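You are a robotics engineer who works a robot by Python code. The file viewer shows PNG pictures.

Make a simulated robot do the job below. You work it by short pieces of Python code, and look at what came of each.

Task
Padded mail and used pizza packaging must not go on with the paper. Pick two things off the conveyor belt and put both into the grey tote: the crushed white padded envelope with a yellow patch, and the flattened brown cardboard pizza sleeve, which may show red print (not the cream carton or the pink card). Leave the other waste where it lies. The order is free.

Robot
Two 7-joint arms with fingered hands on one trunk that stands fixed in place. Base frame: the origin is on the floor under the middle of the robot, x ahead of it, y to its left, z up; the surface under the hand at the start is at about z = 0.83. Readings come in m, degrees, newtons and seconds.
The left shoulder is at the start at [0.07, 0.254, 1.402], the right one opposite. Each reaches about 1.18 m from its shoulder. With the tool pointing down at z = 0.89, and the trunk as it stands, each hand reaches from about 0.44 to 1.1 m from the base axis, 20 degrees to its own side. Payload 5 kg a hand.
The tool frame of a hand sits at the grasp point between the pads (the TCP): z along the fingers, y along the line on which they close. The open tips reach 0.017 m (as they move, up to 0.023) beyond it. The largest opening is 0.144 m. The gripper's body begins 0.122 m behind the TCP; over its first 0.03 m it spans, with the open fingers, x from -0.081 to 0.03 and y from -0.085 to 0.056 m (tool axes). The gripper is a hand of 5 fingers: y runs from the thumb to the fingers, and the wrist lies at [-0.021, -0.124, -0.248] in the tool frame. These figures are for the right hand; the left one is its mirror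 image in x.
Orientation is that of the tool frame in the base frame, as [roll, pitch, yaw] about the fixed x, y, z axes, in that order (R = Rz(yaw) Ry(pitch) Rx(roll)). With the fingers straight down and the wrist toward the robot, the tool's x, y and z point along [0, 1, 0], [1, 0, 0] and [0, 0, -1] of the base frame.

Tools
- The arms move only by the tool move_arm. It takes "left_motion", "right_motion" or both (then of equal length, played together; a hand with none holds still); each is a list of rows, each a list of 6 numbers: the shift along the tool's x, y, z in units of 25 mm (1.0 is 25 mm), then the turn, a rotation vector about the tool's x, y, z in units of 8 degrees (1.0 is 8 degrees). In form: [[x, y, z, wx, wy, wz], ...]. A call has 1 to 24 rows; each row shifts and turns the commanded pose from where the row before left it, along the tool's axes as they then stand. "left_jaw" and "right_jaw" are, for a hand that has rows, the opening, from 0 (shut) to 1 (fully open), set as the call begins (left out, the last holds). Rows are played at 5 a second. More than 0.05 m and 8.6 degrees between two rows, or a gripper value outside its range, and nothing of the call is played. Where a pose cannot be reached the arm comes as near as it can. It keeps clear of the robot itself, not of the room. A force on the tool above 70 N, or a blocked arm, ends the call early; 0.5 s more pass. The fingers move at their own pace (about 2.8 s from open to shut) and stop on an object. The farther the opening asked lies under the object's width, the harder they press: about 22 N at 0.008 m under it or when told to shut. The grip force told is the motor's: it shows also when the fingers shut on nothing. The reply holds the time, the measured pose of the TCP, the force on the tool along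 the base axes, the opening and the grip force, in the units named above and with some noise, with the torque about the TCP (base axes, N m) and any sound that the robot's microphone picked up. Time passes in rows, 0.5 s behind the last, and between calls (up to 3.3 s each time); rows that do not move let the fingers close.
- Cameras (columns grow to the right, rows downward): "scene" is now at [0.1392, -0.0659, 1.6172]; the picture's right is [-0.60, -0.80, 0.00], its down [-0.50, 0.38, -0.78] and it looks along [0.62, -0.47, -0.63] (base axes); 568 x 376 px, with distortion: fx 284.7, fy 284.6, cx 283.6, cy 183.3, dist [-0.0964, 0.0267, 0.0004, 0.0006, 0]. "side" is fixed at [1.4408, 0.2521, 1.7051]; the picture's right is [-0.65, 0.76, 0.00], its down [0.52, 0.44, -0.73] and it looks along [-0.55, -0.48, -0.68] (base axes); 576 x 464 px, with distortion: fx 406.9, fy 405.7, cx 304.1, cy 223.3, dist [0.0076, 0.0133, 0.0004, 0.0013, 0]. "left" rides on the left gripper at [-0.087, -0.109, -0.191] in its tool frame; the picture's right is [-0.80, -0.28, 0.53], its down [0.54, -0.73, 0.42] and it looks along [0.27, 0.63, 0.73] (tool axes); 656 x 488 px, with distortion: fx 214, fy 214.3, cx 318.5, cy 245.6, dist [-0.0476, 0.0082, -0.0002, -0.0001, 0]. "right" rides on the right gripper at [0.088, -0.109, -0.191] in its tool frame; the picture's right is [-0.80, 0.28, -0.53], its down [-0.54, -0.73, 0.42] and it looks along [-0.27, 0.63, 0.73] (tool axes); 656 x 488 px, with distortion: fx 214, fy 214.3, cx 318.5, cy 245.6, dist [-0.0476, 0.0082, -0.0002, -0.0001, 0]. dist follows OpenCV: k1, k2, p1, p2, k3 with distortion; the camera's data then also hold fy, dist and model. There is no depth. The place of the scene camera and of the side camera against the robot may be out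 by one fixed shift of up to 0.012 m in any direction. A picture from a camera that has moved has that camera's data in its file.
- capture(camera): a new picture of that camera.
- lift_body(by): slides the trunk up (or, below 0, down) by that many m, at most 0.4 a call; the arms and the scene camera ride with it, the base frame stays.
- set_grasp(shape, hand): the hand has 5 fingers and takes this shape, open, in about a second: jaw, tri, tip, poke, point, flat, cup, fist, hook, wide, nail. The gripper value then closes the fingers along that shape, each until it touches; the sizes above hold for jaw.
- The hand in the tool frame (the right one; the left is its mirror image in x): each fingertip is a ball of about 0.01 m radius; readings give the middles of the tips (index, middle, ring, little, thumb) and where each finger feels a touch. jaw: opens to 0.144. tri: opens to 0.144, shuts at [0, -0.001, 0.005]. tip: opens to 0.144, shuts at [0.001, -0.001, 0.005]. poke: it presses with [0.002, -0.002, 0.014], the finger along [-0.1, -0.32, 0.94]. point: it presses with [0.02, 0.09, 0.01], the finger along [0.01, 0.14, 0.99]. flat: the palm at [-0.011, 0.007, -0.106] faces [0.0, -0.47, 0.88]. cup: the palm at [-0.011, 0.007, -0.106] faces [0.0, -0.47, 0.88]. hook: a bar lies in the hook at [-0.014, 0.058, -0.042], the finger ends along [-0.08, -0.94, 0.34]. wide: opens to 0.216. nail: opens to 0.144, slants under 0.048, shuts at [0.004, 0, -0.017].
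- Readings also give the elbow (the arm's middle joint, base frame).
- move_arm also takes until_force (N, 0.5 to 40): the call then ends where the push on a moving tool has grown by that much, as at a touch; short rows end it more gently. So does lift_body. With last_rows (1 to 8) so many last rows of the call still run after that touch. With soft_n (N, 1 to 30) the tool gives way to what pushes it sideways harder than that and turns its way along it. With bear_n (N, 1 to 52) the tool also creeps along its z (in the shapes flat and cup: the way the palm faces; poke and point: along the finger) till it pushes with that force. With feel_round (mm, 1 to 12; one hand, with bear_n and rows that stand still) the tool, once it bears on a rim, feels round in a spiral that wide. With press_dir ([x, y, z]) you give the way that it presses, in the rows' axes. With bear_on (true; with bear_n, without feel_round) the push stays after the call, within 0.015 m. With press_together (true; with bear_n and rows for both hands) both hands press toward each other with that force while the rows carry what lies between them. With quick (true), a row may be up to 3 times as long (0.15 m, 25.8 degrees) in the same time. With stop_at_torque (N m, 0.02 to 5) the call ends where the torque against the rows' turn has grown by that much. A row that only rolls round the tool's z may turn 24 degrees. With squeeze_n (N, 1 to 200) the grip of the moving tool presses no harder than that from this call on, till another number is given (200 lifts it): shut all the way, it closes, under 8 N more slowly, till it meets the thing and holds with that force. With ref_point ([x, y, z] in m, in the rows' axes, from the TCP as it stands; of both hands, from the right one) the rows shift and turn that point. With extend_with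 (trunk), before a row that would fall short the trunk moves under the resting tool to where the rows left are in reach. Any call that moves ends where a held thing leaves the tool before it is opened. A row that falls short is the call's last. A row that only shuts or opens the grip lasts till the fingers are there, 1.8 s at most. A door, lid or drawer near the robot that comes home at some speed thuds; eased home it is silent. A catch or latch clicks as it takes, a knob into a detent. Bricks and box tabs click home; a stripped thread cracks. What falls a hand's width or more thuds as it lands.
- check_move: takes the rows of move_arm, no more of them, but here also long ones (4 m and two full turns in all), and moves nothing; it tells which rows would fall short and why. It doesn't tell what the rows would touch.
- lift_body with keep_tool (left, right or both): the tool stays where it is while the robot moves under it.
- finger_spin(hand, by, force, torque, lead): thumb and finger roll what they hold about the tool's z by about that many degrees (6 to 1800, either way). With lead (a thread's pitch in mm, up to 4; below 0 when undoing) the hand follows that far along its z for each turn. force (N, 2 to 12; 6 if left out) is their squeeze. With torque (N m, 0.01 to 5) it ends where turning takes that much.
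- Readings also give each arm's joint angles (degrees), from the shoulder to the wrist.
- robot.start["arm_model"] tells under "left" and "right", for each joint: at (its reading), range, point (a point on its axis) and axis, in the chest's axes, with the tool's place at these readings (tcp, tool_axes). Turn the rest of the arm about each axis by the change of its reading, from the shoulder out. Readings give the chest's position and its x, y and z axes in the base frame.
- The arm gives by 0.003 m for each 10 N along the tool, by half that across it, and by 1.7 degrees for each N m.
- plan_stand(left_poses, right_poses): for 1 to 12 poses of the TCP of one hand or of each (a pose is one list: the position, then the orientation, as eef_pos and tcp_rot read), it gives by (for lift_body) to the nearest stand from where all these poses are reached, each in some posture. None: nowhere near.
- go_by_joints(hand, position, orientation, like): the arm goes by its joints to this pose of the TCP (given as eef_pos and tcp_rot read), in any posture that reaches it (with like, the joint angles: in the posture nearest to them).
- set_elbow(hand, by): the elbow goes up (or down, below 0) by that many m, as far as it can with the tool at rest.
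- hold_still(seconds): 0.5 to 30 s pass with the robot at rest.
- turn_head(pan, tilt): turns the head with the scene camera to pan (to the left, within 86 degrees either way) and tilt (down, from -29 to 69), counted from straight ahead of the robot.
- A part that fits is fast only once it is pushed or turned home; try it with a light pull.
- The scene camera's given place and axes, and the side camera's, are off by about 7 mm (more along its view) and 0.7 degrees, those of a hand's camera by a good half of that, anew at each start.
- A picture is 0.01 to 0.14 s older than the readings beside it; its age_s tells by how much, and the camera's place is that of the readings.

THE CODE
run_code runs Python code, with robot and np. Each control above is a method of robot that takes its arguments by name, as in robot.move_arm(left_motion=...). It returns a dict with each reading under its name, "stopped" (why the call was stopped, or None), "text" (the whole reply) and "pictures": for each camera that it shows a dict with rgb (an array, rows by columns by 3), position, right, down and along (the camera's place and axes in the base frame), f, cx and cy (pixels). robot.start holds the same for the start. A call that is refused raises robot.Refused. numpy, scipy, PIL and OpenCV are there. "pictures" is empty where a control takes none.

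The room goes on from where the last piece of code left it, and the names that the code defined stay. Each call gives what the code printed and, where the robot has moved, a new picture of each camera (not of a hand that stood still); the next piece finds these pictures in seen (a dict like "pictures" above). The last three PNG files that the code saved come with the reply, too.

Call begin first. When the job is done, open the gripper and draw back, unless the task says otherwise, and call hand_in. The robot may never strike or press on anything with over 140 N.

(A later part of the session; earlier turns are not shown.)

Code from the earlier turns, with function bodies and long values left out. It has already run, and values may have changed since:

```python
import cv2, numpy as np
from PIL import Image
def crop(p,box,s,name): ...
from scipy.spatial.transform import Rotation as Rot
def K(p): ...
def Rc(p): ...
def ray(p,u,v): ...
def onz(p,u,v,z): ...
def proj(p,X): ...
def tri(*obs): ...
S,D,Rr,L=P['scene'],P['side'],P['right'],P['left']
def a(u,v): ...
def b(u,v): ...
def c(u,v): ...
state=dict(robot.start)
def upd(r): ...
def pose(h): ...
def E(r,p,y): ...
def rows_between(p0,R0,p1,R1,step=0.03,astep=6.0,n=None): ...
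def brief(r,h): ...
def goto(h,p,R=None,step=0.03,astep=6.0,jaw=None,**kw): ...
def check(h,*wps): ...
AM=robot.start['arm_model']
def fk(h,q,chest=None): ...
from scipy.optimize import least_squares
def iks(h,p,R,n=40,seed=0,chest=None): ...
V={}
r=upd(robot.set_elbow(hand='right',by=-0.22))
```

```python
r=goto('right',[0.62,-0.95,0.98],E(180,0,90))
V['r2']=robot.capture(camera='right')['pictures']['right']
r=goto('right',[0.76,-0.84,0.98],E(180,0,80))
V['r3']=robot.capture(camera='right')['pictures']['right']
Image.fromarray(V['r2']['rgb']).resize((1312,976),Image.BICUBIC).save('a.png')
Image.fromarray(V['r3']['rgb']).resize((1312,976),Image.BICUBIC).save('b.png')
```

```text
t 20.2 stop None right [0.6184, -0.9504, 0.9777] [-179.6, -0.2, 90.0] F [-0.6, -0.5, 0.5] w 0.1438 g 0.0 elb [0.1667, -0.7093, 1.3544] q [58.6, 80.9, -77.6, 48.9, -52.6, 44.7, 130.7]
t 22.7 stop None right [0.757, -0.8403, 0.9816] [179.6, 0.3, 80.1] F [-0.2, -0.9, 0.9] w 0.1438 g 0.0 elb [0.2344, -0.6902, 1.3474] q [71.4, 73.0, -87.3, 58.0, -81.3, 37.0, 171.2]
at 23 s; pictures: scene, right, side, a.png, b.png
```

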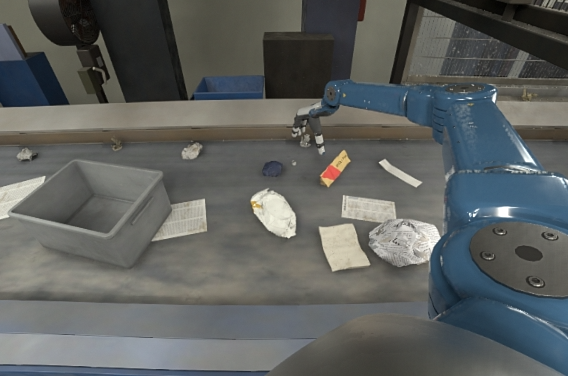

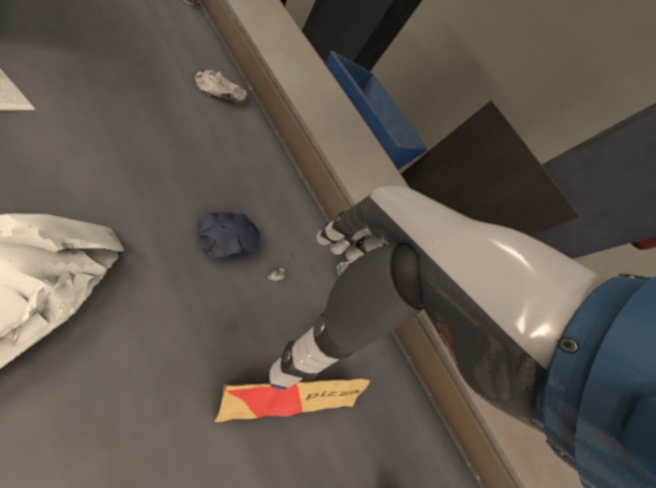

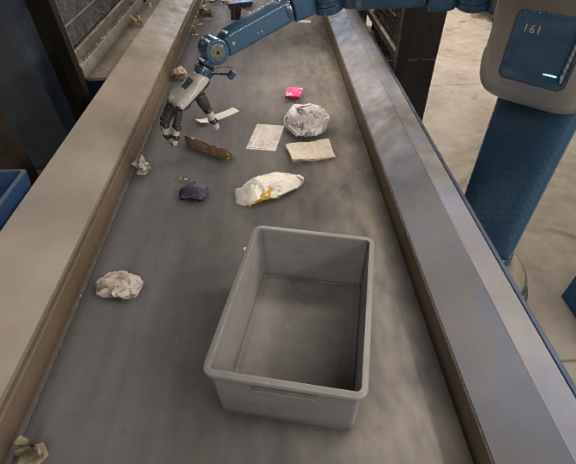

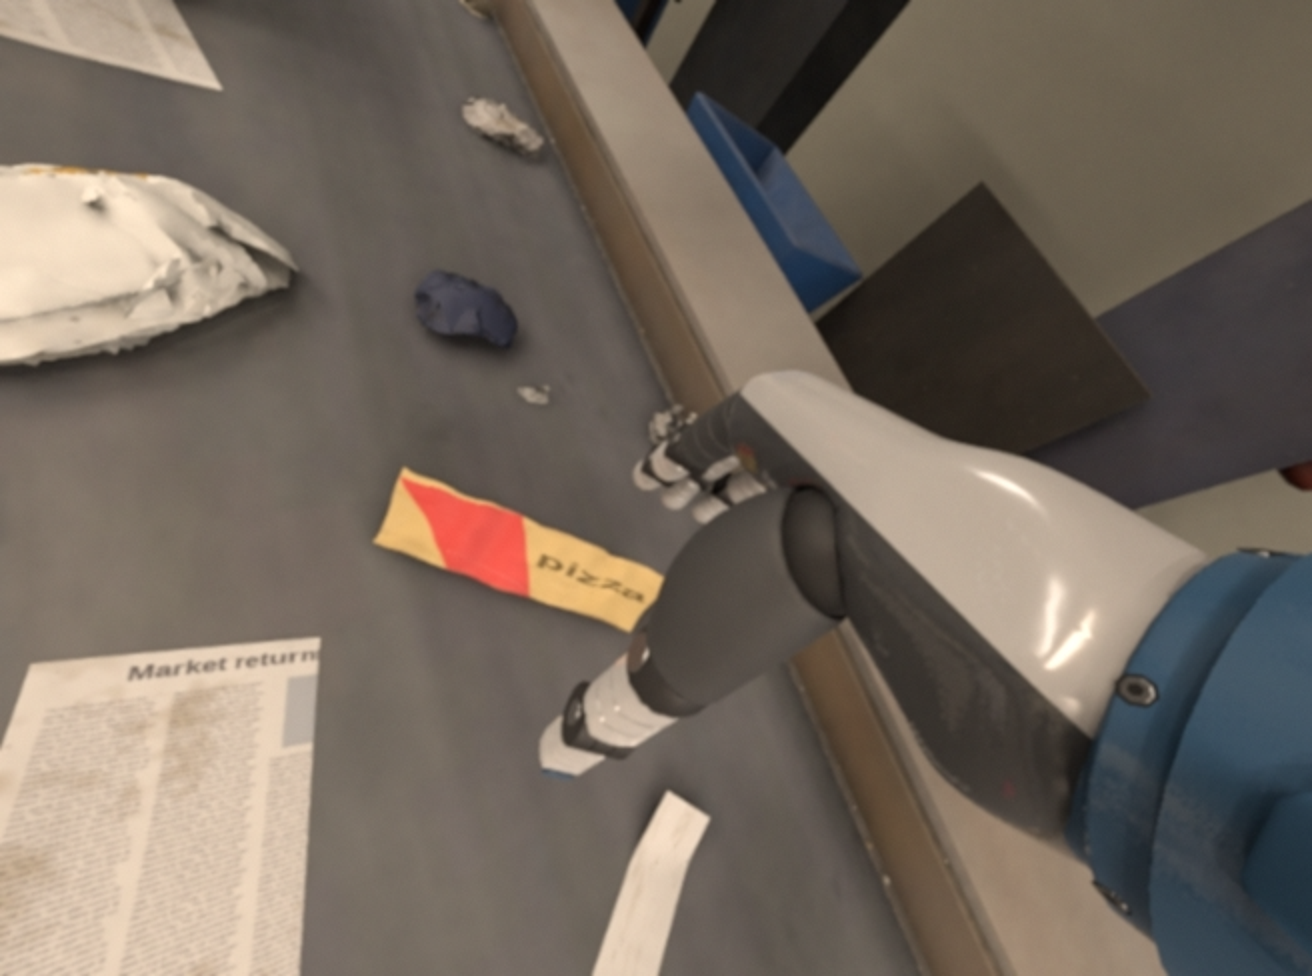

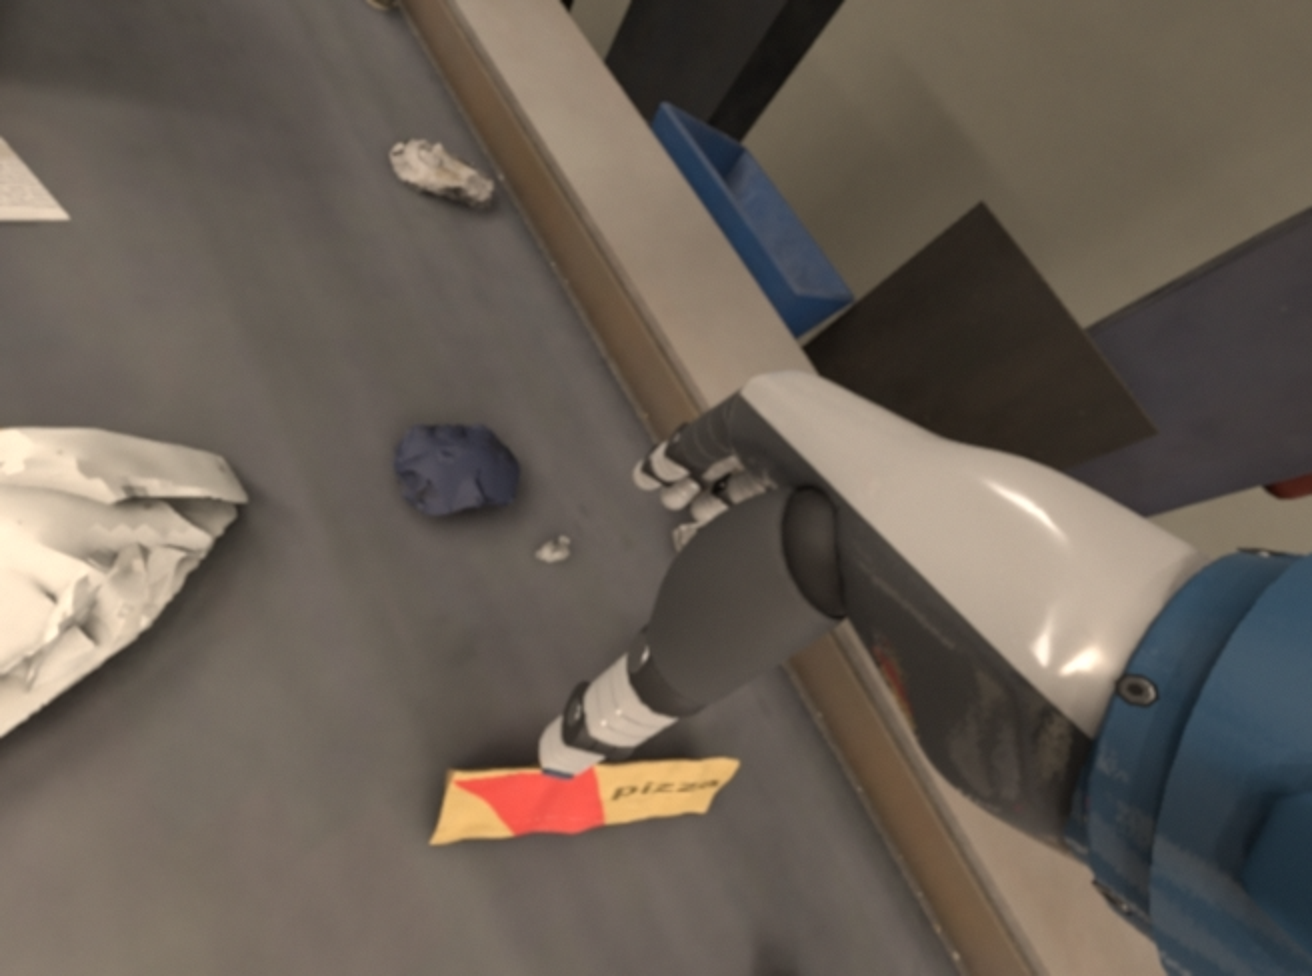

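```python
def r1(u,v): return (V['r1'],180+u/7-.5,220+v/7-.5)
def r2(u,v): return (V['r2'],u/2-.5,v/2-.5)
def r3(u,v): return (V['r3'],u/2-.5,v/2-.5)
print('ridge near',tri(r1(277,228),r2(404,467),r3(449,770),c(772,421)))
print('low near',tri(r1(200,407),r2(374,542),r3(430,844),c(738,486)))
print('ridge far',tri(r1(918,488),r3(741,760)))
print('low far',tri(r1(833,630),r2(630,632),r3(706,813)))
print('red top',tri(r1(555,340),r2(523,517),r3(594,768)))
print('red low',tri(r1(573,540),r2(529,596),r3(605,825)))
print('paper corner',tri(r2(220,90),r3(70,219),(V['r1'],147,108),(Rr,233,196)))
print('paper corner',tri(r2(321,637),(V['r1'],193,310)), tri(r2(31,664),(V['r1'],112,316),c(545,625)))
print('env tip',tri(r2(299,271),r3(248,500),(V['r1'],179,180),c(625,192)))
crop(seen['scene'],(305,140,365,195),16,'a.png')
crop(seen['side'],(175,125,245,170),16,'b.png')
```

```text
ridge near (array([ 0.6571, -0.8009,  0.8741]), [0.0013, 0.0011, 0.0017, 0.0031])
low near (array([ 0.6161, -0.8111,  0.8304]), [0.0014, 0.0007, 0.0015, 0.0023])
ridge far (array([ 0.6954, -1.0217,  0.8759]), [0.001, 0.001])
low far (array([ 0.6552, -1.0288,  0.8281]), [0.0007, 0.0002, 0.0006])
red top (array([ 0.6721, -0.8887,  0.8775]), [0.0014, 0.0009, 0.0008])
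red low (array([ 0.6384, -0.9308,  0.8294]), [0.0014, 0.0005, 0.0011])
paper corner (array([ 0.9267, -0.4237,  0.8258]), [0.0013, 0.0033, 0.001, 0.0034])
paper corner (array([ 0.5491, -0.8214,  0.8201]), [0.0005, 0.0005]) (array([ 0.4817, -0.7205,  0.8269]), [0.0013, 0.0009, 0.002])
env tip (array([ 0.7764, -0.6274,  0.8428]), [0.0005, 0.0014, 0.0014, 0.0026])
at 23 s; pictures: a.png, b.png
```

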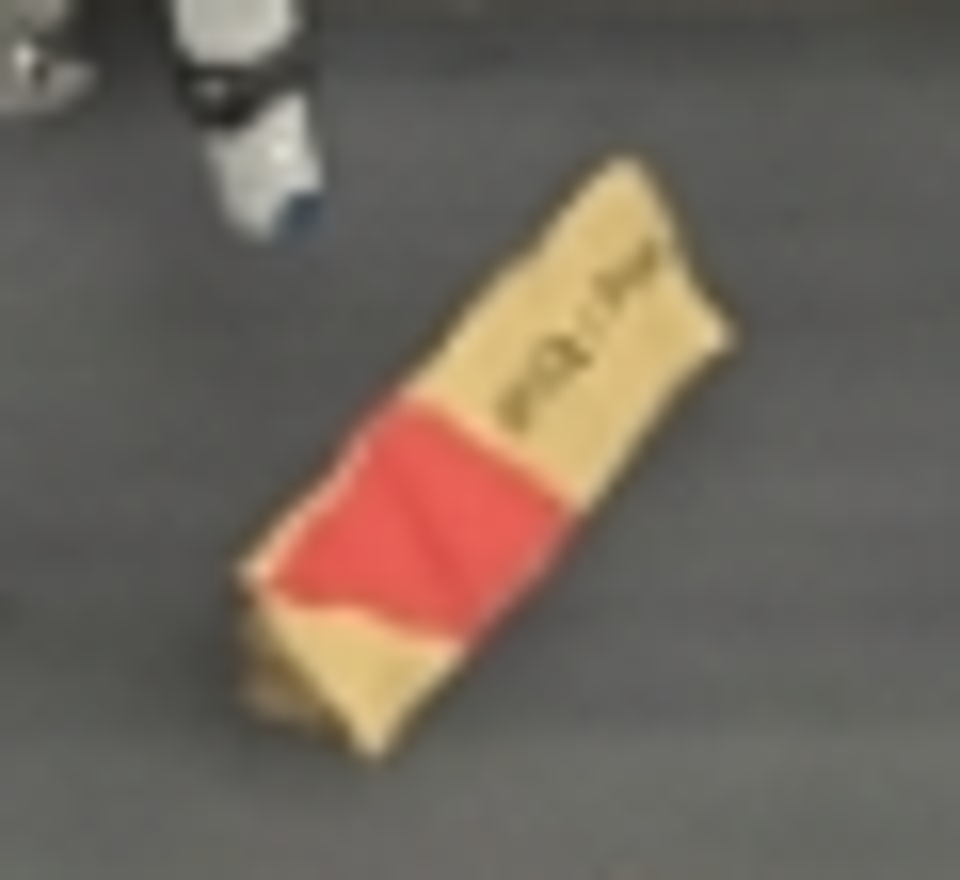

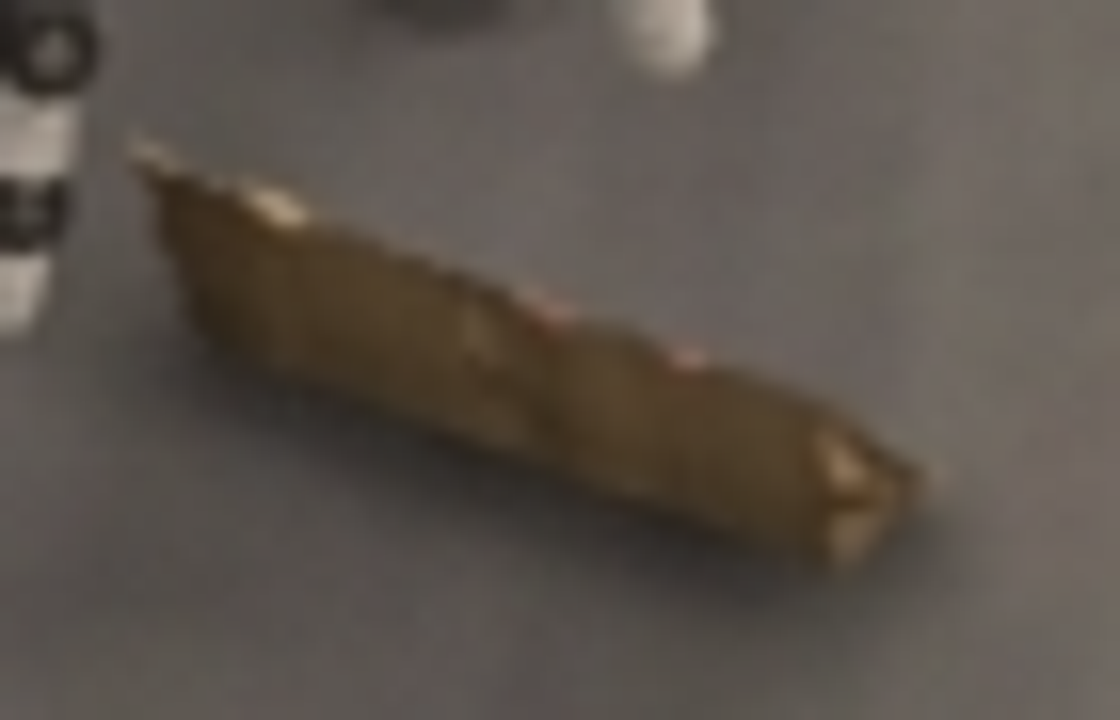

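```python
def ori(yaw,tx=0,ty=0):
    # tx>0: fingers lean toward tool -y (toward the wrist side); ty>0: fingers lean toward tool +x
    return E(180,0,yaw)*Rot.from_euler('x',tx,degrees=True)*Rot.from_euler('y',ty,degrees=True)
print(ori(100,12).as_matrix().T)
def pl(p,R): return [float(x) for x in list(p)+list(R.as_euler('xyz',degrees=True))]
def wrist(p,R): return np.array(p)+R.apply([-0.021,-0.124,-0.248])
sh=np.array([0.07,-0.254,1.402])
for tx,ty in [(0,0),(8,0),(12,0),(12,-8),(18,-8)]:
    R=ori(100,tx,ty);p=[0.662,-0.90,0.853]
    r=robot.plan_stand(right_poses=[pl(p,R)])
    w=wrist(p,R)
    print(tx,ty,w,np.linalg.norm(w-sh),np.linalg.norm((w-sh)[:2]),r['text'][:200])
print([np.linalg.norm(fk('right',[0,60,0,q4,0,0,0])[2][5]-fk('right',[0,60,0,q4,0,0,0])[2][1]) for q4 in (2,10,20,30,40)])
```

```text
[[-0.1736  0.9848  0.    ]
 [ 0.9633  0.1699 -0.2079]
 [-0.2048 -0.0361 -0.9781]]
0 0 [ 0.5435 -0.9422  1.101 ] 0.8879581546591376 0.835385350856514 by: -0.2
8 0 [ 0.5787 -0.936   1.1158] 0.8976684684897819 0.8508368773343714 by: -0.2
12 0 [ 0.597  -0.9328  1.1214] 0.9040011670231737 0.8593370870006496 by: None
12 -8 [ 0.5911 -0.8986  1.1219] 0.8749039215021428 0.8288415129476532 by: -0.2
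18 -8 [ 0.6191 -0.8936  1.1277] 0.8865136112867333 0.8429984095771204 by: -0.2
[np.float64(0.901050699850583), np.float64(0.9026757927642883), np.float64(0.89853381728271), np.float64(0.8875645615576121), np.float64(0.8698518966423517)]
at 23 s; pictures: scene, side
```

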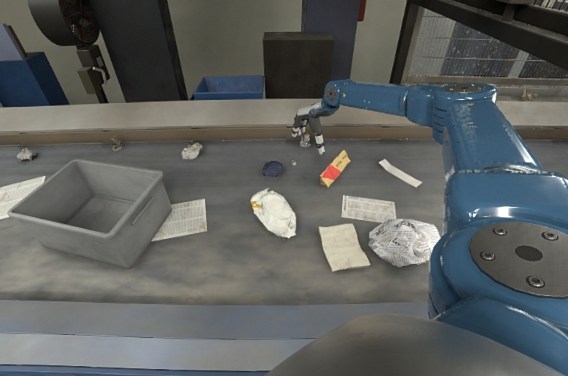

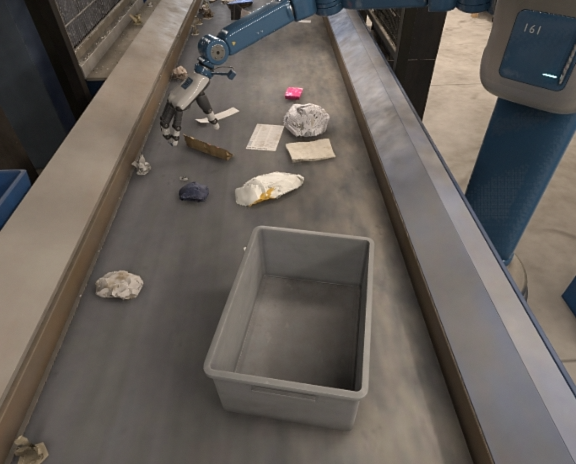

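```python
r=goto('right',[0.655,-0.895,1.0],ori(100,0,-4))
r=upd(robot.lift_body(by=-0.1,keep_tool='right')); brief(r,'right'); print(r['chest position'],r['left_eef_pos'],r['left_elbow'])
Rg=ori(100,12,-4)
check('right',([0.655,-0.905,0.93],Rg),([0.655,-0.905,0.845],Rg),([0.655,-0.905,1.0],Rg))
```

```text
t 24.1 stop None right [0.6527, -0.8962, 1.0026] [179.8, 3.9, 100.0] F [-0.1, -0.1, -0.8] w 0.1438 g 0.0 elb [0.1639, -0.7138, 1.3633] q [64.0, 82.0, -79.8, 58.0, -59.0, 44.2, 130.2]
t 26.3 stop None right [0.6538, -0.8977, 1.002] [-179.9, 3.9, 99.6] F [0.1, 0.6, -0.8] w 0.1438 g 0.1 elb [0.1473, -0.7176, 1.2858] q [71.8, 84.6, -76.2, 61.2, -68.4, 53.4, 137.5]
[0.0056, -0.0017, 1.305] [0.6766, 0.3803, 1.1707] [0.2819, 0.6592, 1.1963]
every row is in reach
right fingertips at the last pose, as now bent (base frame): [[0.73, -0.883, 0.977], [0.736, -0.907, 0.978], [0.742, -0.929, 0.985], [0.749, -0.948, 1.013], [0.575, -0.92, 1.014]]
at 26 s; pictures: scene, right, left, side
```

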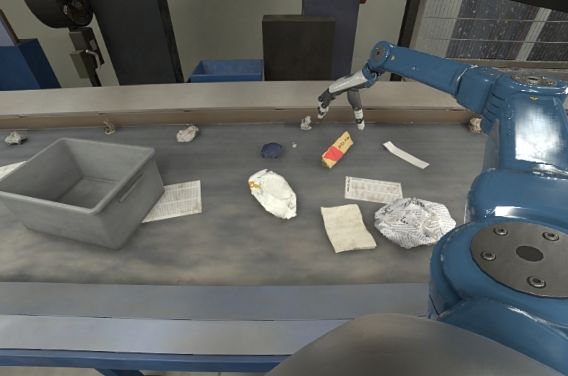

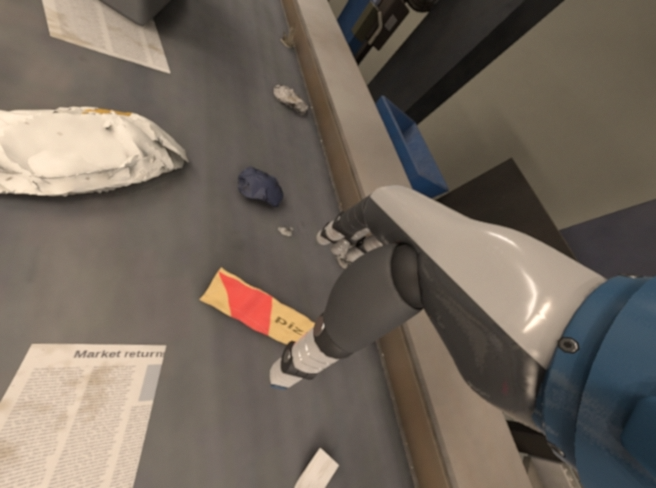

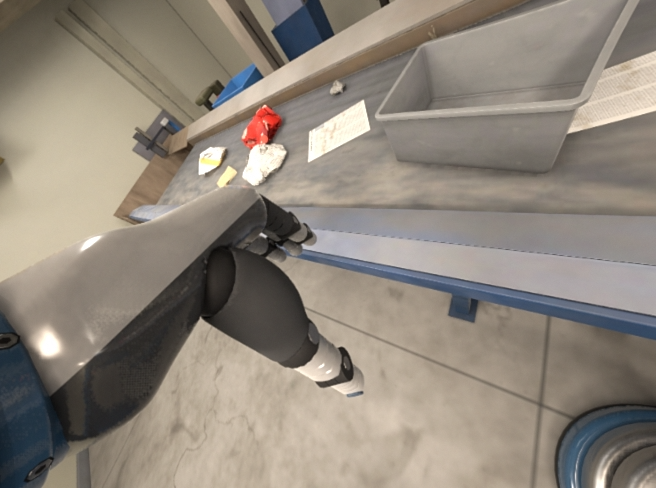

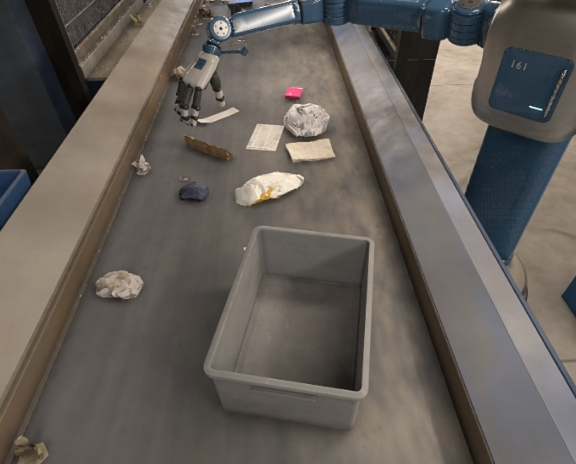

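```python
def tips(h='right'):
    p,R=pose(h); return p+R.apply(np.array(state[h+'_fingertips']))
r=goto('right',[0.661,-0.910,0.92],Rg,step=0.012,astep=2,jaw=0.46)
r=upd(robot.hold_still(seconds=0.6));brief(r,'right')
print(np.array(state['right_fingertips']));print(tips())
V['r4']=robot.capture(camera='right')['pictures']['right']
SL=np.array([[0.6571,-0.8009,0.8741],[0.6161,-0.8111,0.8304],[0.6552,-1.0288,0.8281],[0.6954,-1.0217,0.8759]])
def overlay(p,pts,name,box=None,s=3,cols=None):
    im=p['rgb'];
    if box is None: box=(0,0,im.shape[1],im.shape[0])
    x0,y0,x1,y1=box
    im=cv2.resize(np.ascontiguousarray(im[y0:y1,x0:x1]),None,fx=s,fy=s,interpolation=cv2.INTER_CUBIC)
    for i,(u,v) in enumerate(proj(p,pts)):
        cv2.circle(im,(int((u+.5-x0)*s),int((v+.5-y0)*s)),4,(0,255,0),1)
    Image.fromarray(im).save(name)
overlay(V['r4'],np.vstack([SL,tips()]),'a.png',(150,180,450,420),4)
```

```text
t 28.2 stop None right [0.6606, -0.9088, 0.9176] [-168.1, 3.7, 100.9] F [-0.1, 0.1, -0.4] w 0.0631 g 0.0 elb [0.2262, -0.6923, 1.2563] q [70.4, 73.9, -78.2, 46.7, -74.3, 59.7, 135.4]
t 28.9 stop None right [0.6613, -0.9088, 0.9173] [-168.1, 3.8, 100.9] F [-0.4, -0.5, 0.2] w 0.0664 g 0.1 elb [0.2265, -0.6925, 1.2592] q [70.4, 73.9, -78.2, 46.9, -74.4, 59.5, 135.5]
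[[ 0.0083  0.0428  0.0056]
 [-0.0144  0.0435  0.0054]
 [-0.0383  0.0437 -0.0003]
 [-0.0606  0.0467 -0.0176]
 [-0.0011 -0.0439  0.0044]]
[[ 0.6999 -0.8939  0.9025]
 [ 0.7049 -0.916   0.904 ]
 [ 0.7107 -0.9388  0.9111]
 [ 0.7211 -0.9584  0.9289]
 [ 0.6184 -0.9179  0.9221]]
at 29 s; pictures: scene, right, side, a.png
```

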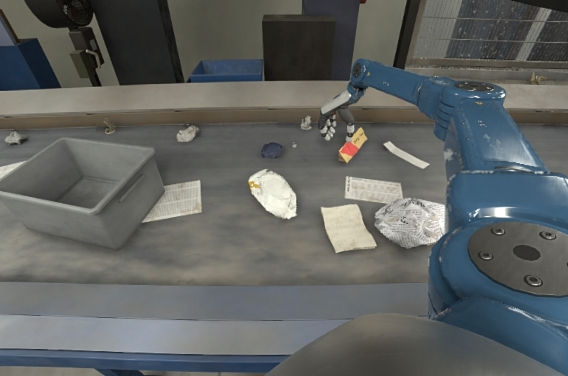

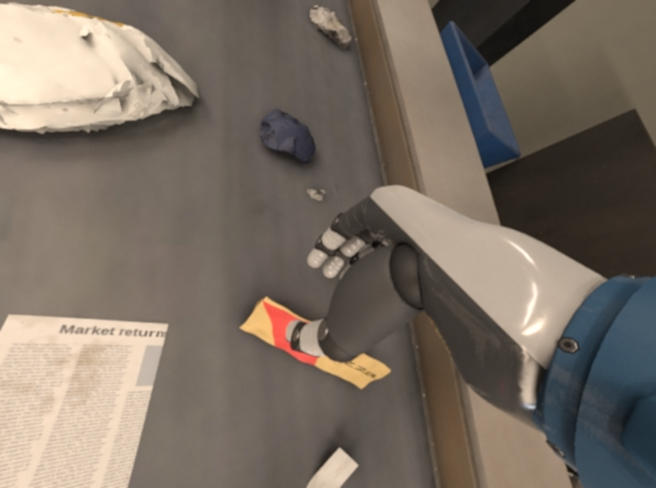

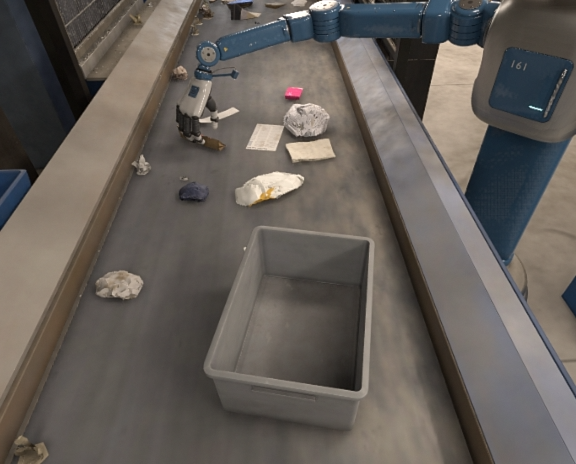

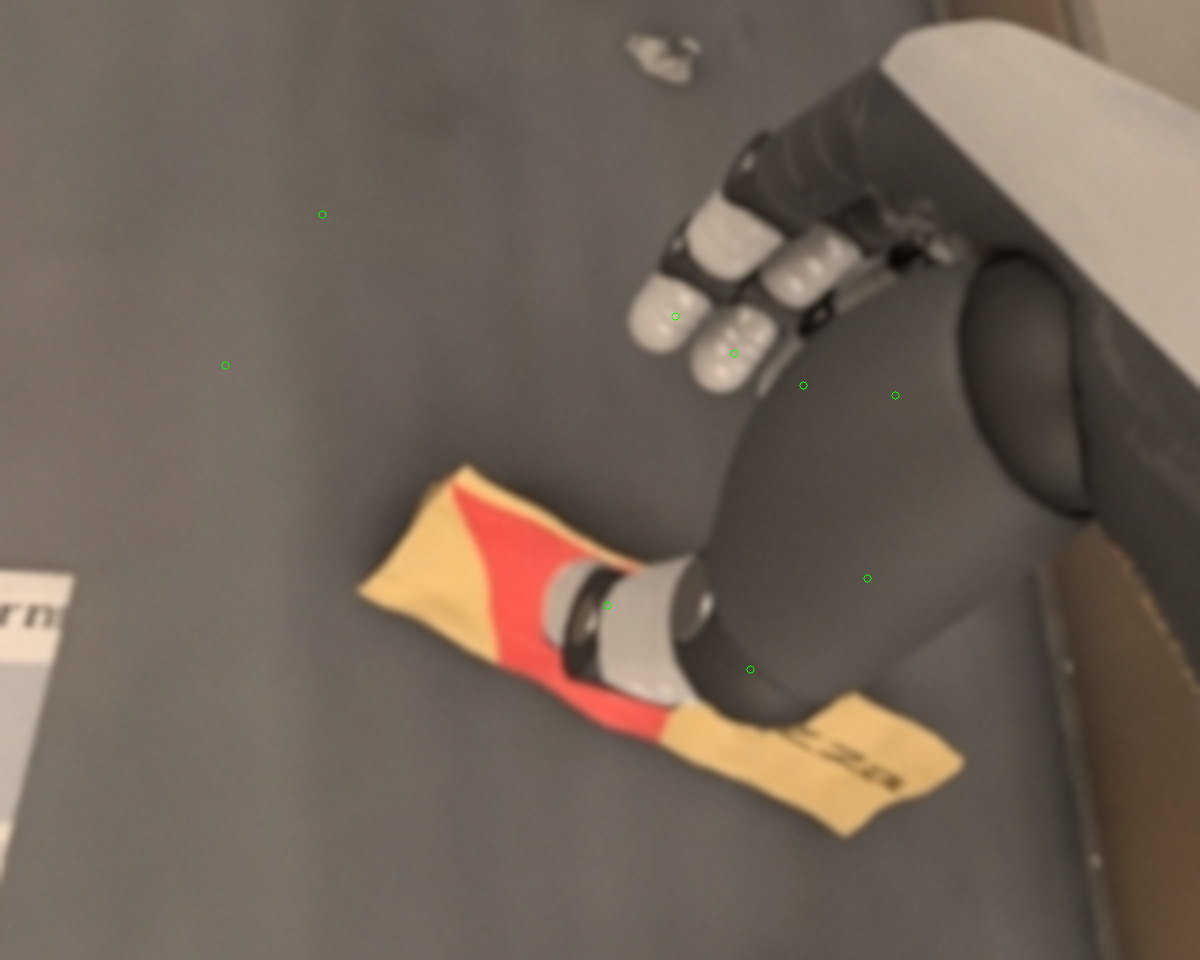

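```python
old=dict(seen)
r=upd(robot.hold_still(seconds=2));print(r['text'])
V['r5']=robot.capture(camera='right')['pictures']['right']
d2=robot.capture(camera='side')['pictures']['side']
overlay(V['r5'],np.vstack([SL,tips()]),'a.png',(150,180,450,420),4)
Image.fromarray(np.hstack([D['rgb'][60:240,130:350],d2['rgb'][60:240,130:350]])).resize((1320,540),Image.BICUBIC).save('b.png')
def r4(u,v): return (V['r4'],150+u/4-.5,180+v/4-.5)
print(onz(*r4(466,465),0.875),onz(*r4(358,591),0.830),onz(*r4(846,837),0.829),onz(*r4(965,762),0.876))
```

```text
clock: 30.9
left_eef_pos: [0.6767, 0.3803, 1.1703]
left_tcp_rot: [-180.0, -0.2, 89.9]
left_ft_force: [-0.1, -0.4, -0.9]
left_mean force: [-0.06, -0.05, 0.09]
left_ft_torque: [-0.01, 0.0, 0.02]
left_gripper_width: 0.1436
left_grasp_force: 0.1
left_shape: jaw
left_fingertips: [[-0.0098, 0.0816, 0.0045], [0.0158, 0.0811, 0.0067], [0.0392, 0.0828, 0.0001], [0.0612, 0.08, -0.0269], [-0.0008, -0.0828, 0.0026]]
left_joint angles: [54.9, 62.0, -30.3, 119.9, 62.0, -94.9, 40.4]
left_elbow: [0.2799, 0.658, 1.1926]
right_eef_pos: [0.6613, -0.9089, 0.9172]
right_tcp_rot: [-168.1, 3.8, 100.9]
right_ft_force: [0.0, -0.2, -0.2]
right_mean force: [0.0, 0.04, 0.24]
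right_ft_torque: [-0.02, -0.02, 0.0]
right_gripper_width: 0.0664
right_grasp_force: 0.0
right_shape: jaw
right_fingertips: [[0.0083, 0.0428, 0.0056], [-0.0144, 0.0435, 0.0054], [-0.0383, 0.0437, -0.0003], [-0.0606, 0.0467, -0.0176], [-0.0011, -0.0439, 0.0044]]
right_joint angles: [70.4, 73.9, -78.2, 46.8, -74.4, 59.5, 135.4]
right_elbow: [0.2265, -0.6925, 1.2592]
trunk travel left (down, up): [-0.4, 0.54]
chest position: [0.0062, -0.0008, 1.3054]
chest axes: [[1.0, 0.0, -0.0047], [0.0, 1.0, 0.0015], [0.0047, -0.0015, 1.0]]
head pan, tilt: [-45.1, 40.1]
[ 0.6319 -0.8789  0.875 ] [ 0.5912 -0.8878  0.83  ] [ 0.63   -1.1055  0.829 ] [ 0.6693 -1.0986  0.876 ]
at 31 s; pictures: scene, side, a.png, b.png
```

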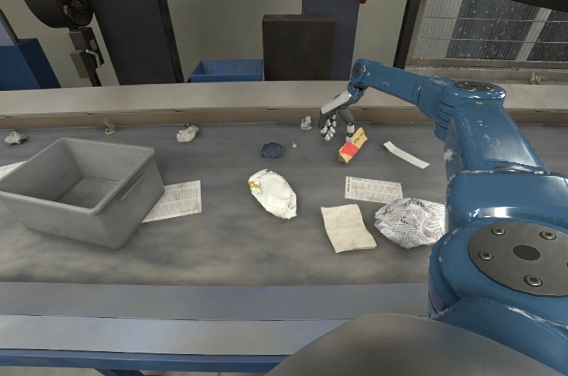

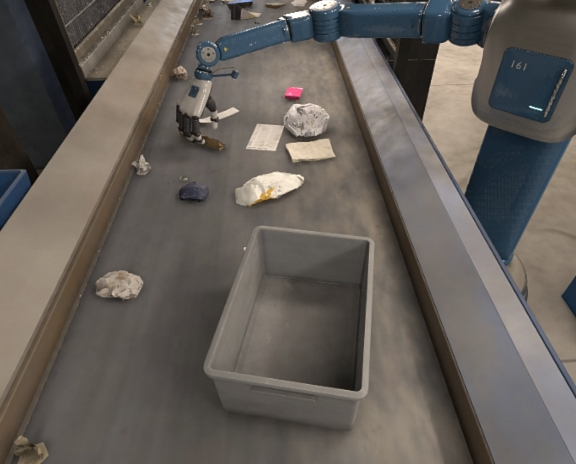

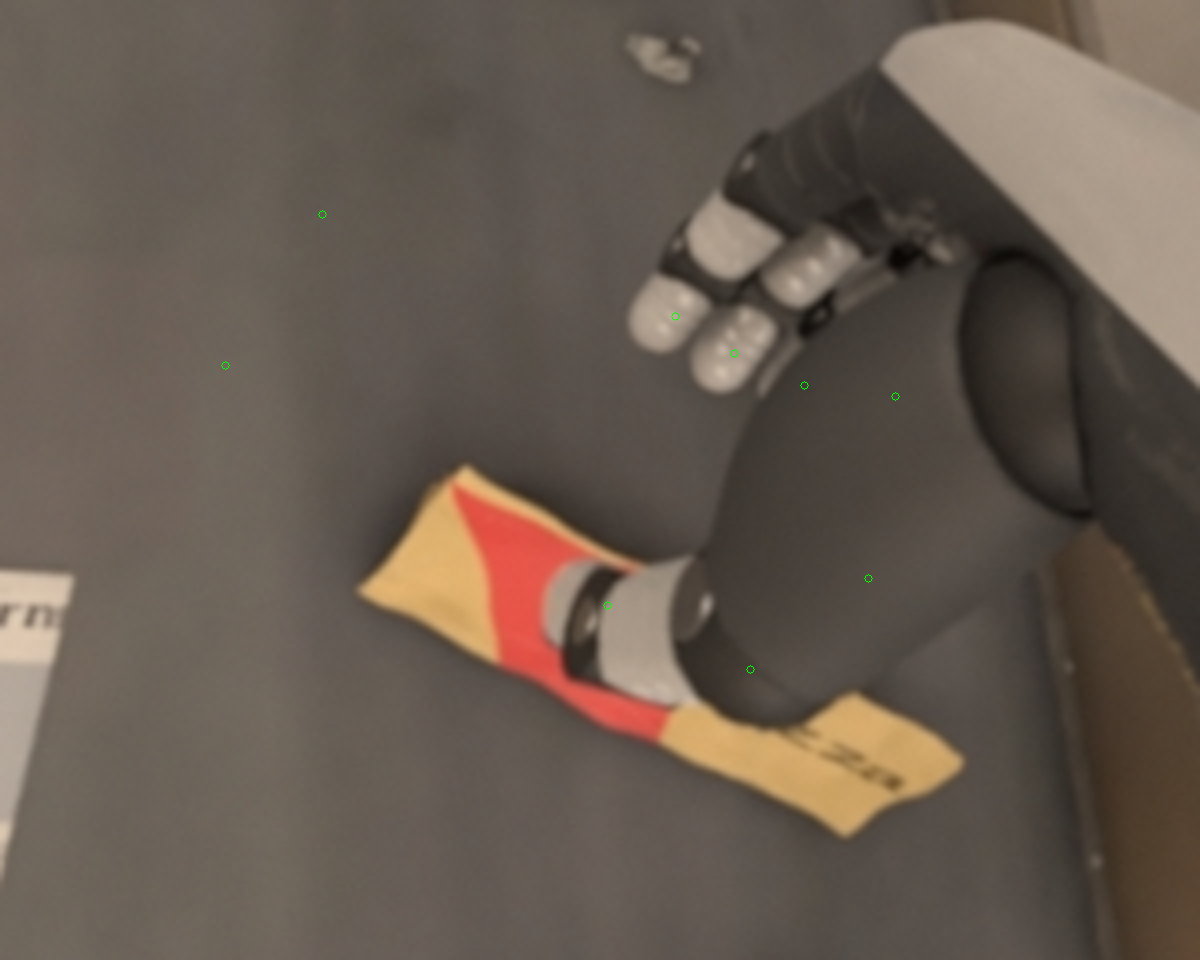

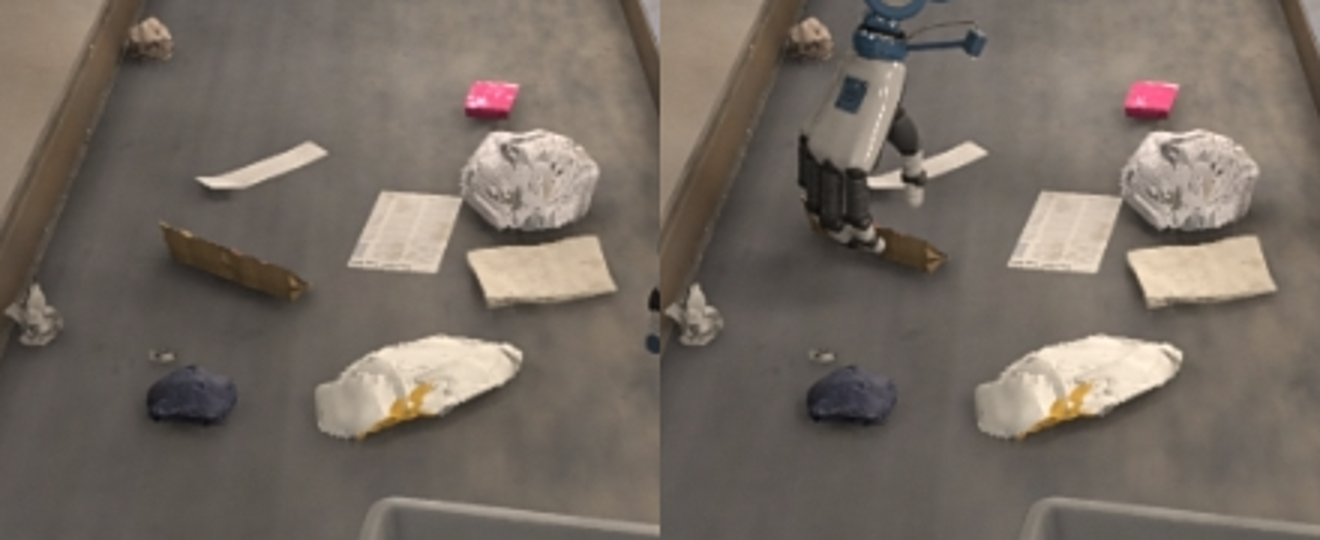

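```python
SL=np.array([[ 0.6319,-0.8789,0.875],[0.5912,-0.8878,0.83],[0.63,-1.1055,0.829],[0.6693,-1.0986,0.876]])
Rg=ori(98,11,-12)
print(Rg.as_matrix().T)
pg=np.array([0.635,-0.983,0.845])
print(np.linalg.norm(wrist(pg,Rg)-np.array([0.07,-0.254,1.305])))
c_=check('right',(pg+[0,0,0.075],Rg),(pg,Rg))
if 'every row' in c_['text']:
    r=goto('right',pg+[0,0,0.075],Rg,step=0.012,astep=2)
    r=upd(robot.hold_still(seconds=0.6));brief(r,'right');print(tips())
    V['r6']=robot.capture(camera='right')['pictures']['right']
    overlay(V['r6'],np.vstack([SL,tips()]),'a.png',(150,180,450,420),4)
```

```text
[[-0.1754  0.9631 -0.2041]
 [ 0.9721  0.1366 -0.1908]
 [-0.1559 -0.2319 -0.9602]]
0.8813588990215772
every row is in reach
right fingertips at the last pose, as now bent (base frame): [[0.674, -0.972, 0.832], [0.678, -0.994, 0.838], [0.685, -1.016, 0.847], [0.694, -1.032, 0.867], [0.591, -0.992, 0.852]]
t 32.7 stop None right [0.6357, -0.9837, 0.9221] [-168.6, 11.8, 100.5] F [-0.5, 0.5, 0.9] w 0.0665 g 0.0 elb [0.2161, -0.6976, 1.2601] q [69.2, 75.4, -77.4, 42.7, -76.1, 54.9, 128.9]
t 33.3 stop None right [0.6357, -0.9838, 0.9218] [-168.5, 11.9, 100.5] F [0.1, -0.1, 0.0] w 0.0665 g 0.0 elb [0.2161, -0.6976, 1.2601] q [69.2, 75.4, -77.4, 42.8, -76.2, 54.9, 128.9]
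[[ 0.6749 -0.9712  0.9064]
 [ 0.6796 -0.9929  0.9111]
 [ 0.685  -1.0145  0.9215]
 [ 0.6947 -1.0315  0.9421]
 [ 0.5926 -0.992   0.9264]]
at 33 s; pictures: scene, right, side, a.png
```

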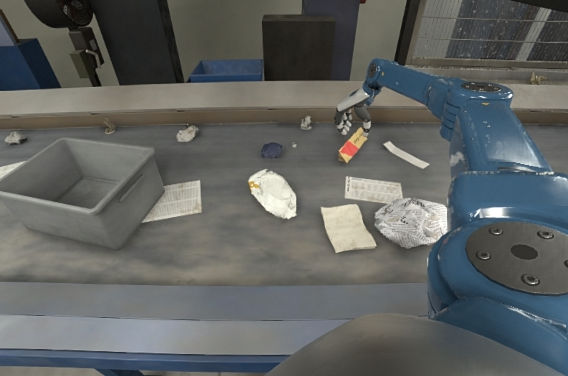

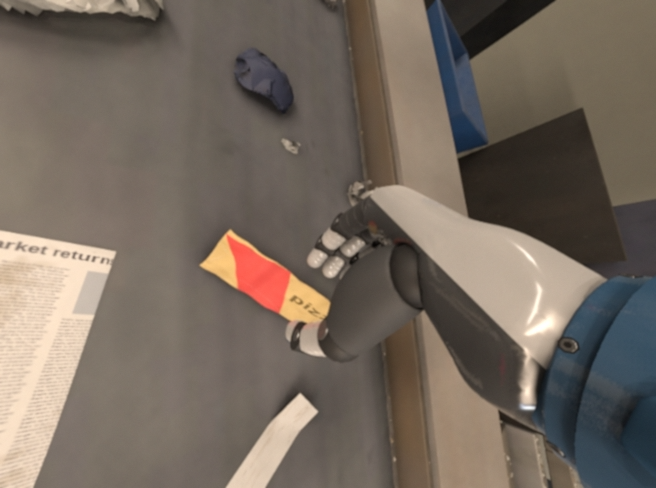

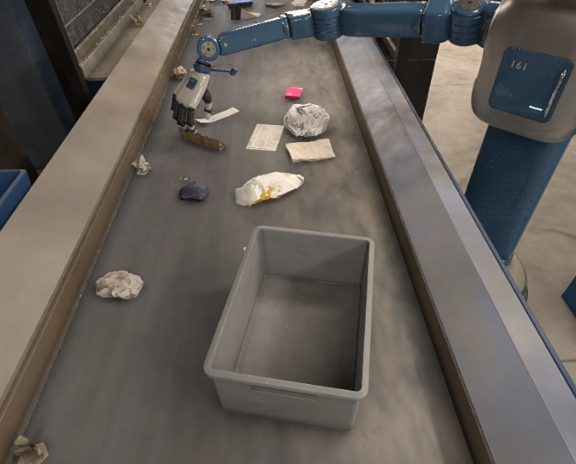

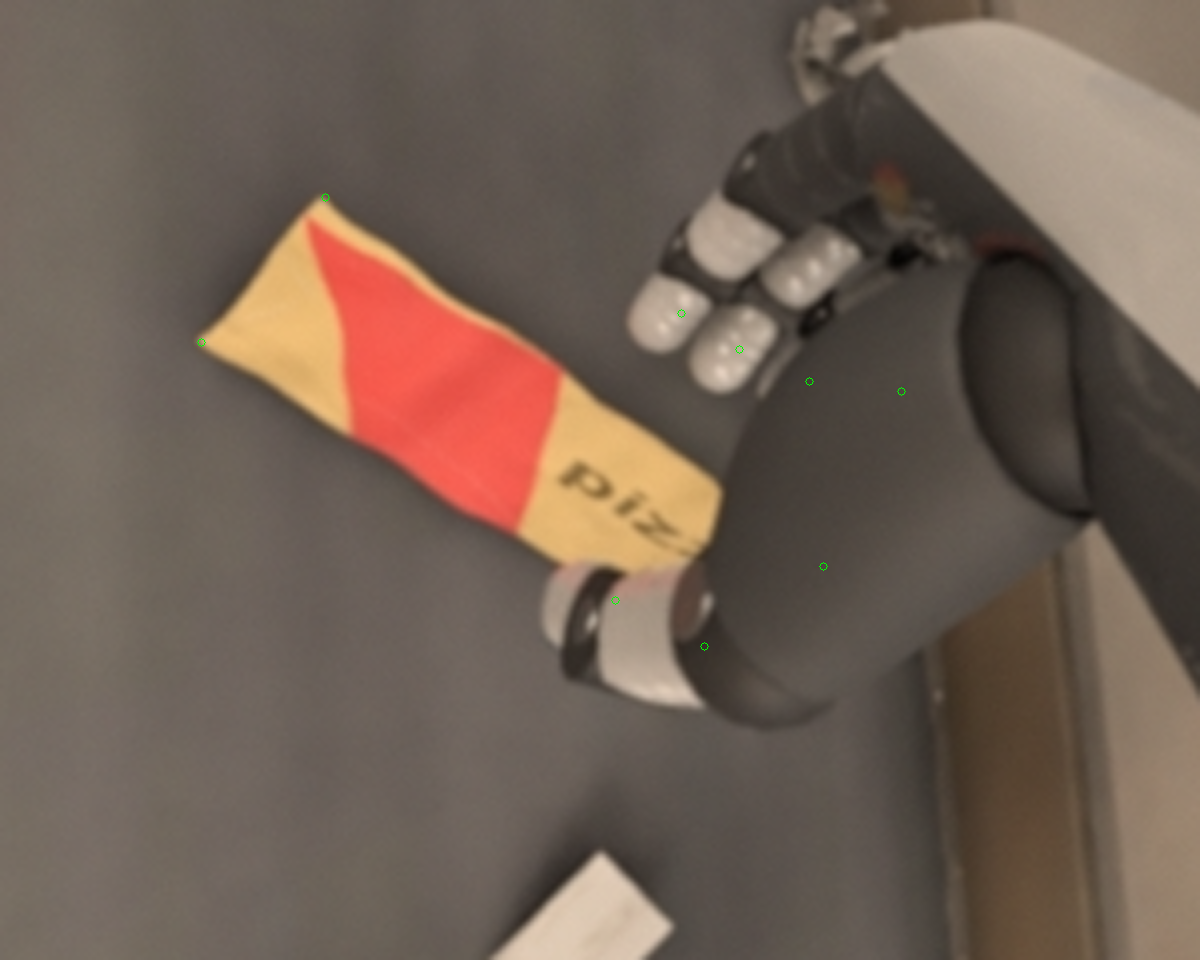

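```python
r=goto('right',[0.635,-0.983,0.845],Rg,step=0.005,until_force=2.5)
print(r['text']);print(tips())
```

```text
t 36.9 stop stopped in row 16 (right hand): the force on the tool changed by as much as was asked; the commanded pose now lies on the row's line, as far along as the tool got right [0.6351, -0.9861, 0.8579] [-168.7, 11.9, 100.5] F [0.6, -0.2, 1.1] w 0.0663 g 0.0 elb [0.2304, -0.6895, 1.2318] q [62.7, 72.0, -76.4, 37.8, -71.0, 50.2, 124.4]
clock: 36.9
left_eef_pos: [0.6769, 0.3799, 1.1703]
left_tcp_rot: [-180.0, -0.2, 89.9]
left_ft_force: [-1.0, -0.7, -0.5]
left_ft_torque: [0.0, 0.0, 0.03]
left_gripper_width: 0.1436
left_grasp_force: 0.0
left_shape: jaw
left_fingertips: [[-0.0098, 0.0816, 0.0045], [0.0158, 0.0811, 0.0067], [0.0392, 0.0828, 0.0001], [0.0612, 0.08, -0.0269], [-0.0008, -0.0828, 0.0026]]
left_joint angles: [55.0, 61.9, -30.3, 119.8, 61.9, -94.9, 40.4]
left_elbow: [0.2798, 0.6578, 1.1968]
right_eef_pos: [0.6351, -0.9861, 0.8579]
right_tcp_rot: [-168.7, 11.9, 100.5]
right_ft_force: [0.6, -0.2, 1.1]
right_ft_torque: [-0.01, -0.03, 0.03]
right_gripper_width: 0.0663
right_grasp_force: 0.0
right_shape: jaw
right_fingertips: [[0.0092, 0.0428, 0.0048], [-0.0144, 0.0435, 0.0054], [-0.0383, 0.0437, -0.0003], [-0.0606, 0.0467, -0.0176], [-0.0011, -0.0439, 0.0044]]
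right_touch: [[0.0147, 0.0443, 0.0167], -, -, -, -]
right_joint angles: [62.7, 72.0, -76.4, 37.8, -71.0, 50.2, 124.4]
right_elbow: [0.2304, -0.6895, 1.2318]
right joints allow a turn about the tool's z of: [20.0, -10.0]
trunk travel left (down, up): [-0.403, 0.537]
chest position: [0.0059, -0.003, 1.3053]
chest axes: [[1.0, -0.0001, -0.0047], [0.0001, 1.0, 0.0016], [0.0047, -0.0016, 1.0]]
head pan, tilt: [-45.1, 40.1]
stopped in row 16 (right hand): the force on the tool changed by as much as was asked; the commanded pose now lies on the row's line, as far along as the tool got
[[ 0.6743 -0.9724  0.8432]
 [ 0.6791 -0.9952  0.8473]
 [ 0.6844 -1.0168  0.8577]
 [ 0.694  -1.0338  0.8783]
 [ 0.592  -0.9943  0.8623]]
at 37 s; pictures: scene, right, side
```

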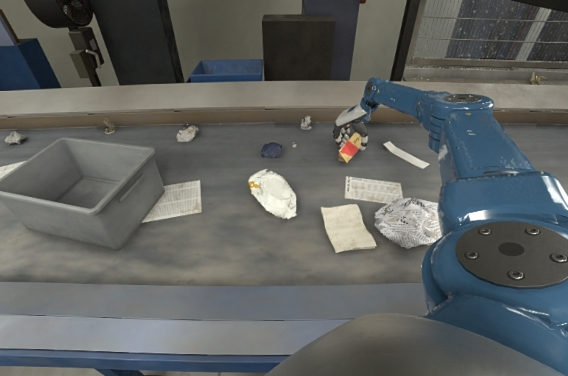

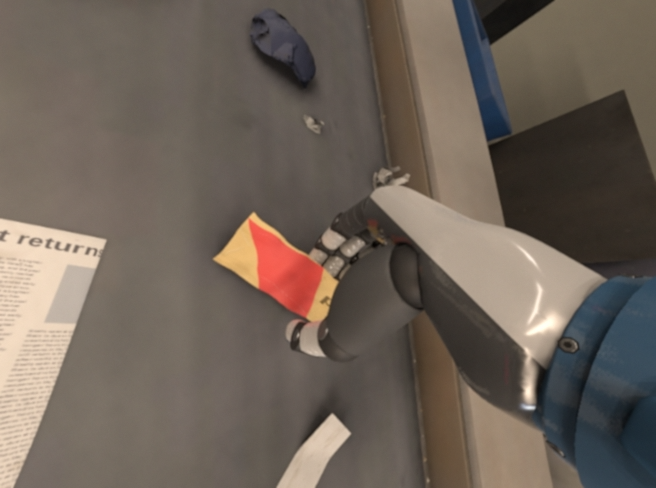

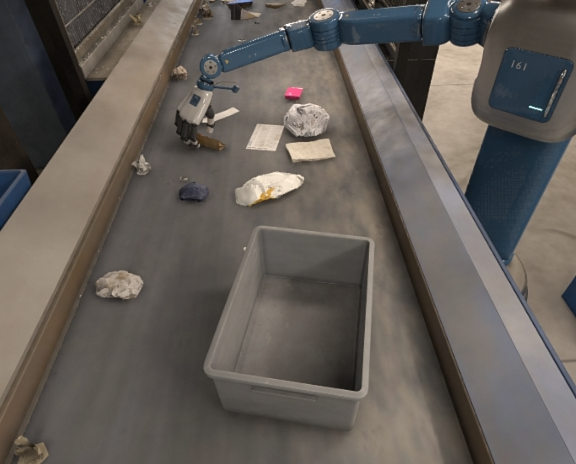

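```python
def still(h,n,**kw):
    r=upd(robot.move_arm(**{h+'_motion':[[0]*6]*n},**kw));brief(r,h);print('touch',r.get(h+'_touch'),'mean',r.get(h+'_mean force'));return r
p,R=pose('right')
r=goto('right',p+[0.003,0.0005,0.0],R)
r=still('right',8,right_jaw=0.0,squeeze_n=7)
r=still('right',4)
print(np.array(state['right_fingertips']));print(tips())
```

```text
t 37.6 stop None right [0.6388, -0.9842, 0.8583] [-168.7, 11.8, 100.4] F [0.5, 0.7, 0.4] w 0.0664 g 0.0 elb [0.2341, -0.6881, 1.2298] q [63.0, 71.5, -76.3, 37.1, -71.1, 50.6, 124.3]
t 41.0 stop None right [0.6372, -0.9828, 0.8569] [-168.6, 11.8, 100.5] F [0.0, 0.4, -0.2] w 0.0032 g 6.9 elb [0.2359, -0.6856, 1.2327] q [62.9, 71.4, -76.4, 37.0, -71.1, 50.5, 124.3]
touch None mean [0.14, -0.04, 0.19]
t 41.9 stop None right [0.6372, -0.9828, 0.8569] [-168.6, 11.8, 100.5] F [-0.3, 0.9, 0.2] w 0.0032 g 6.8 elb [0.2359, -0.6856, 1.2327] q [62.9, 71.4, -76.4, 37.0, -71.1, 50.5, 124.3]
touch None mean [-0.22, -0.19, 0.05]
[[ 0.0093  0.0081  0.0074]
 [-0.016   0.0047  0.0061]
 [-0.0397  0.0038  0.0013]
 [-0.0612  0.0057 -0.017 ]
 [ 0.0012 -0.0264  0.0049]]
[[ 0.6422 -0.9744  0.8463]
 [ 0.6437 -0.999   0.8534]
 [ 0.6478 -1.0208  0.863 ]
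 [ 0.6563 -1.0369  0.8846]
 [ 0.6106 -0.9865  0.8571]]
at 42 s; pictures: scene, right, side
```

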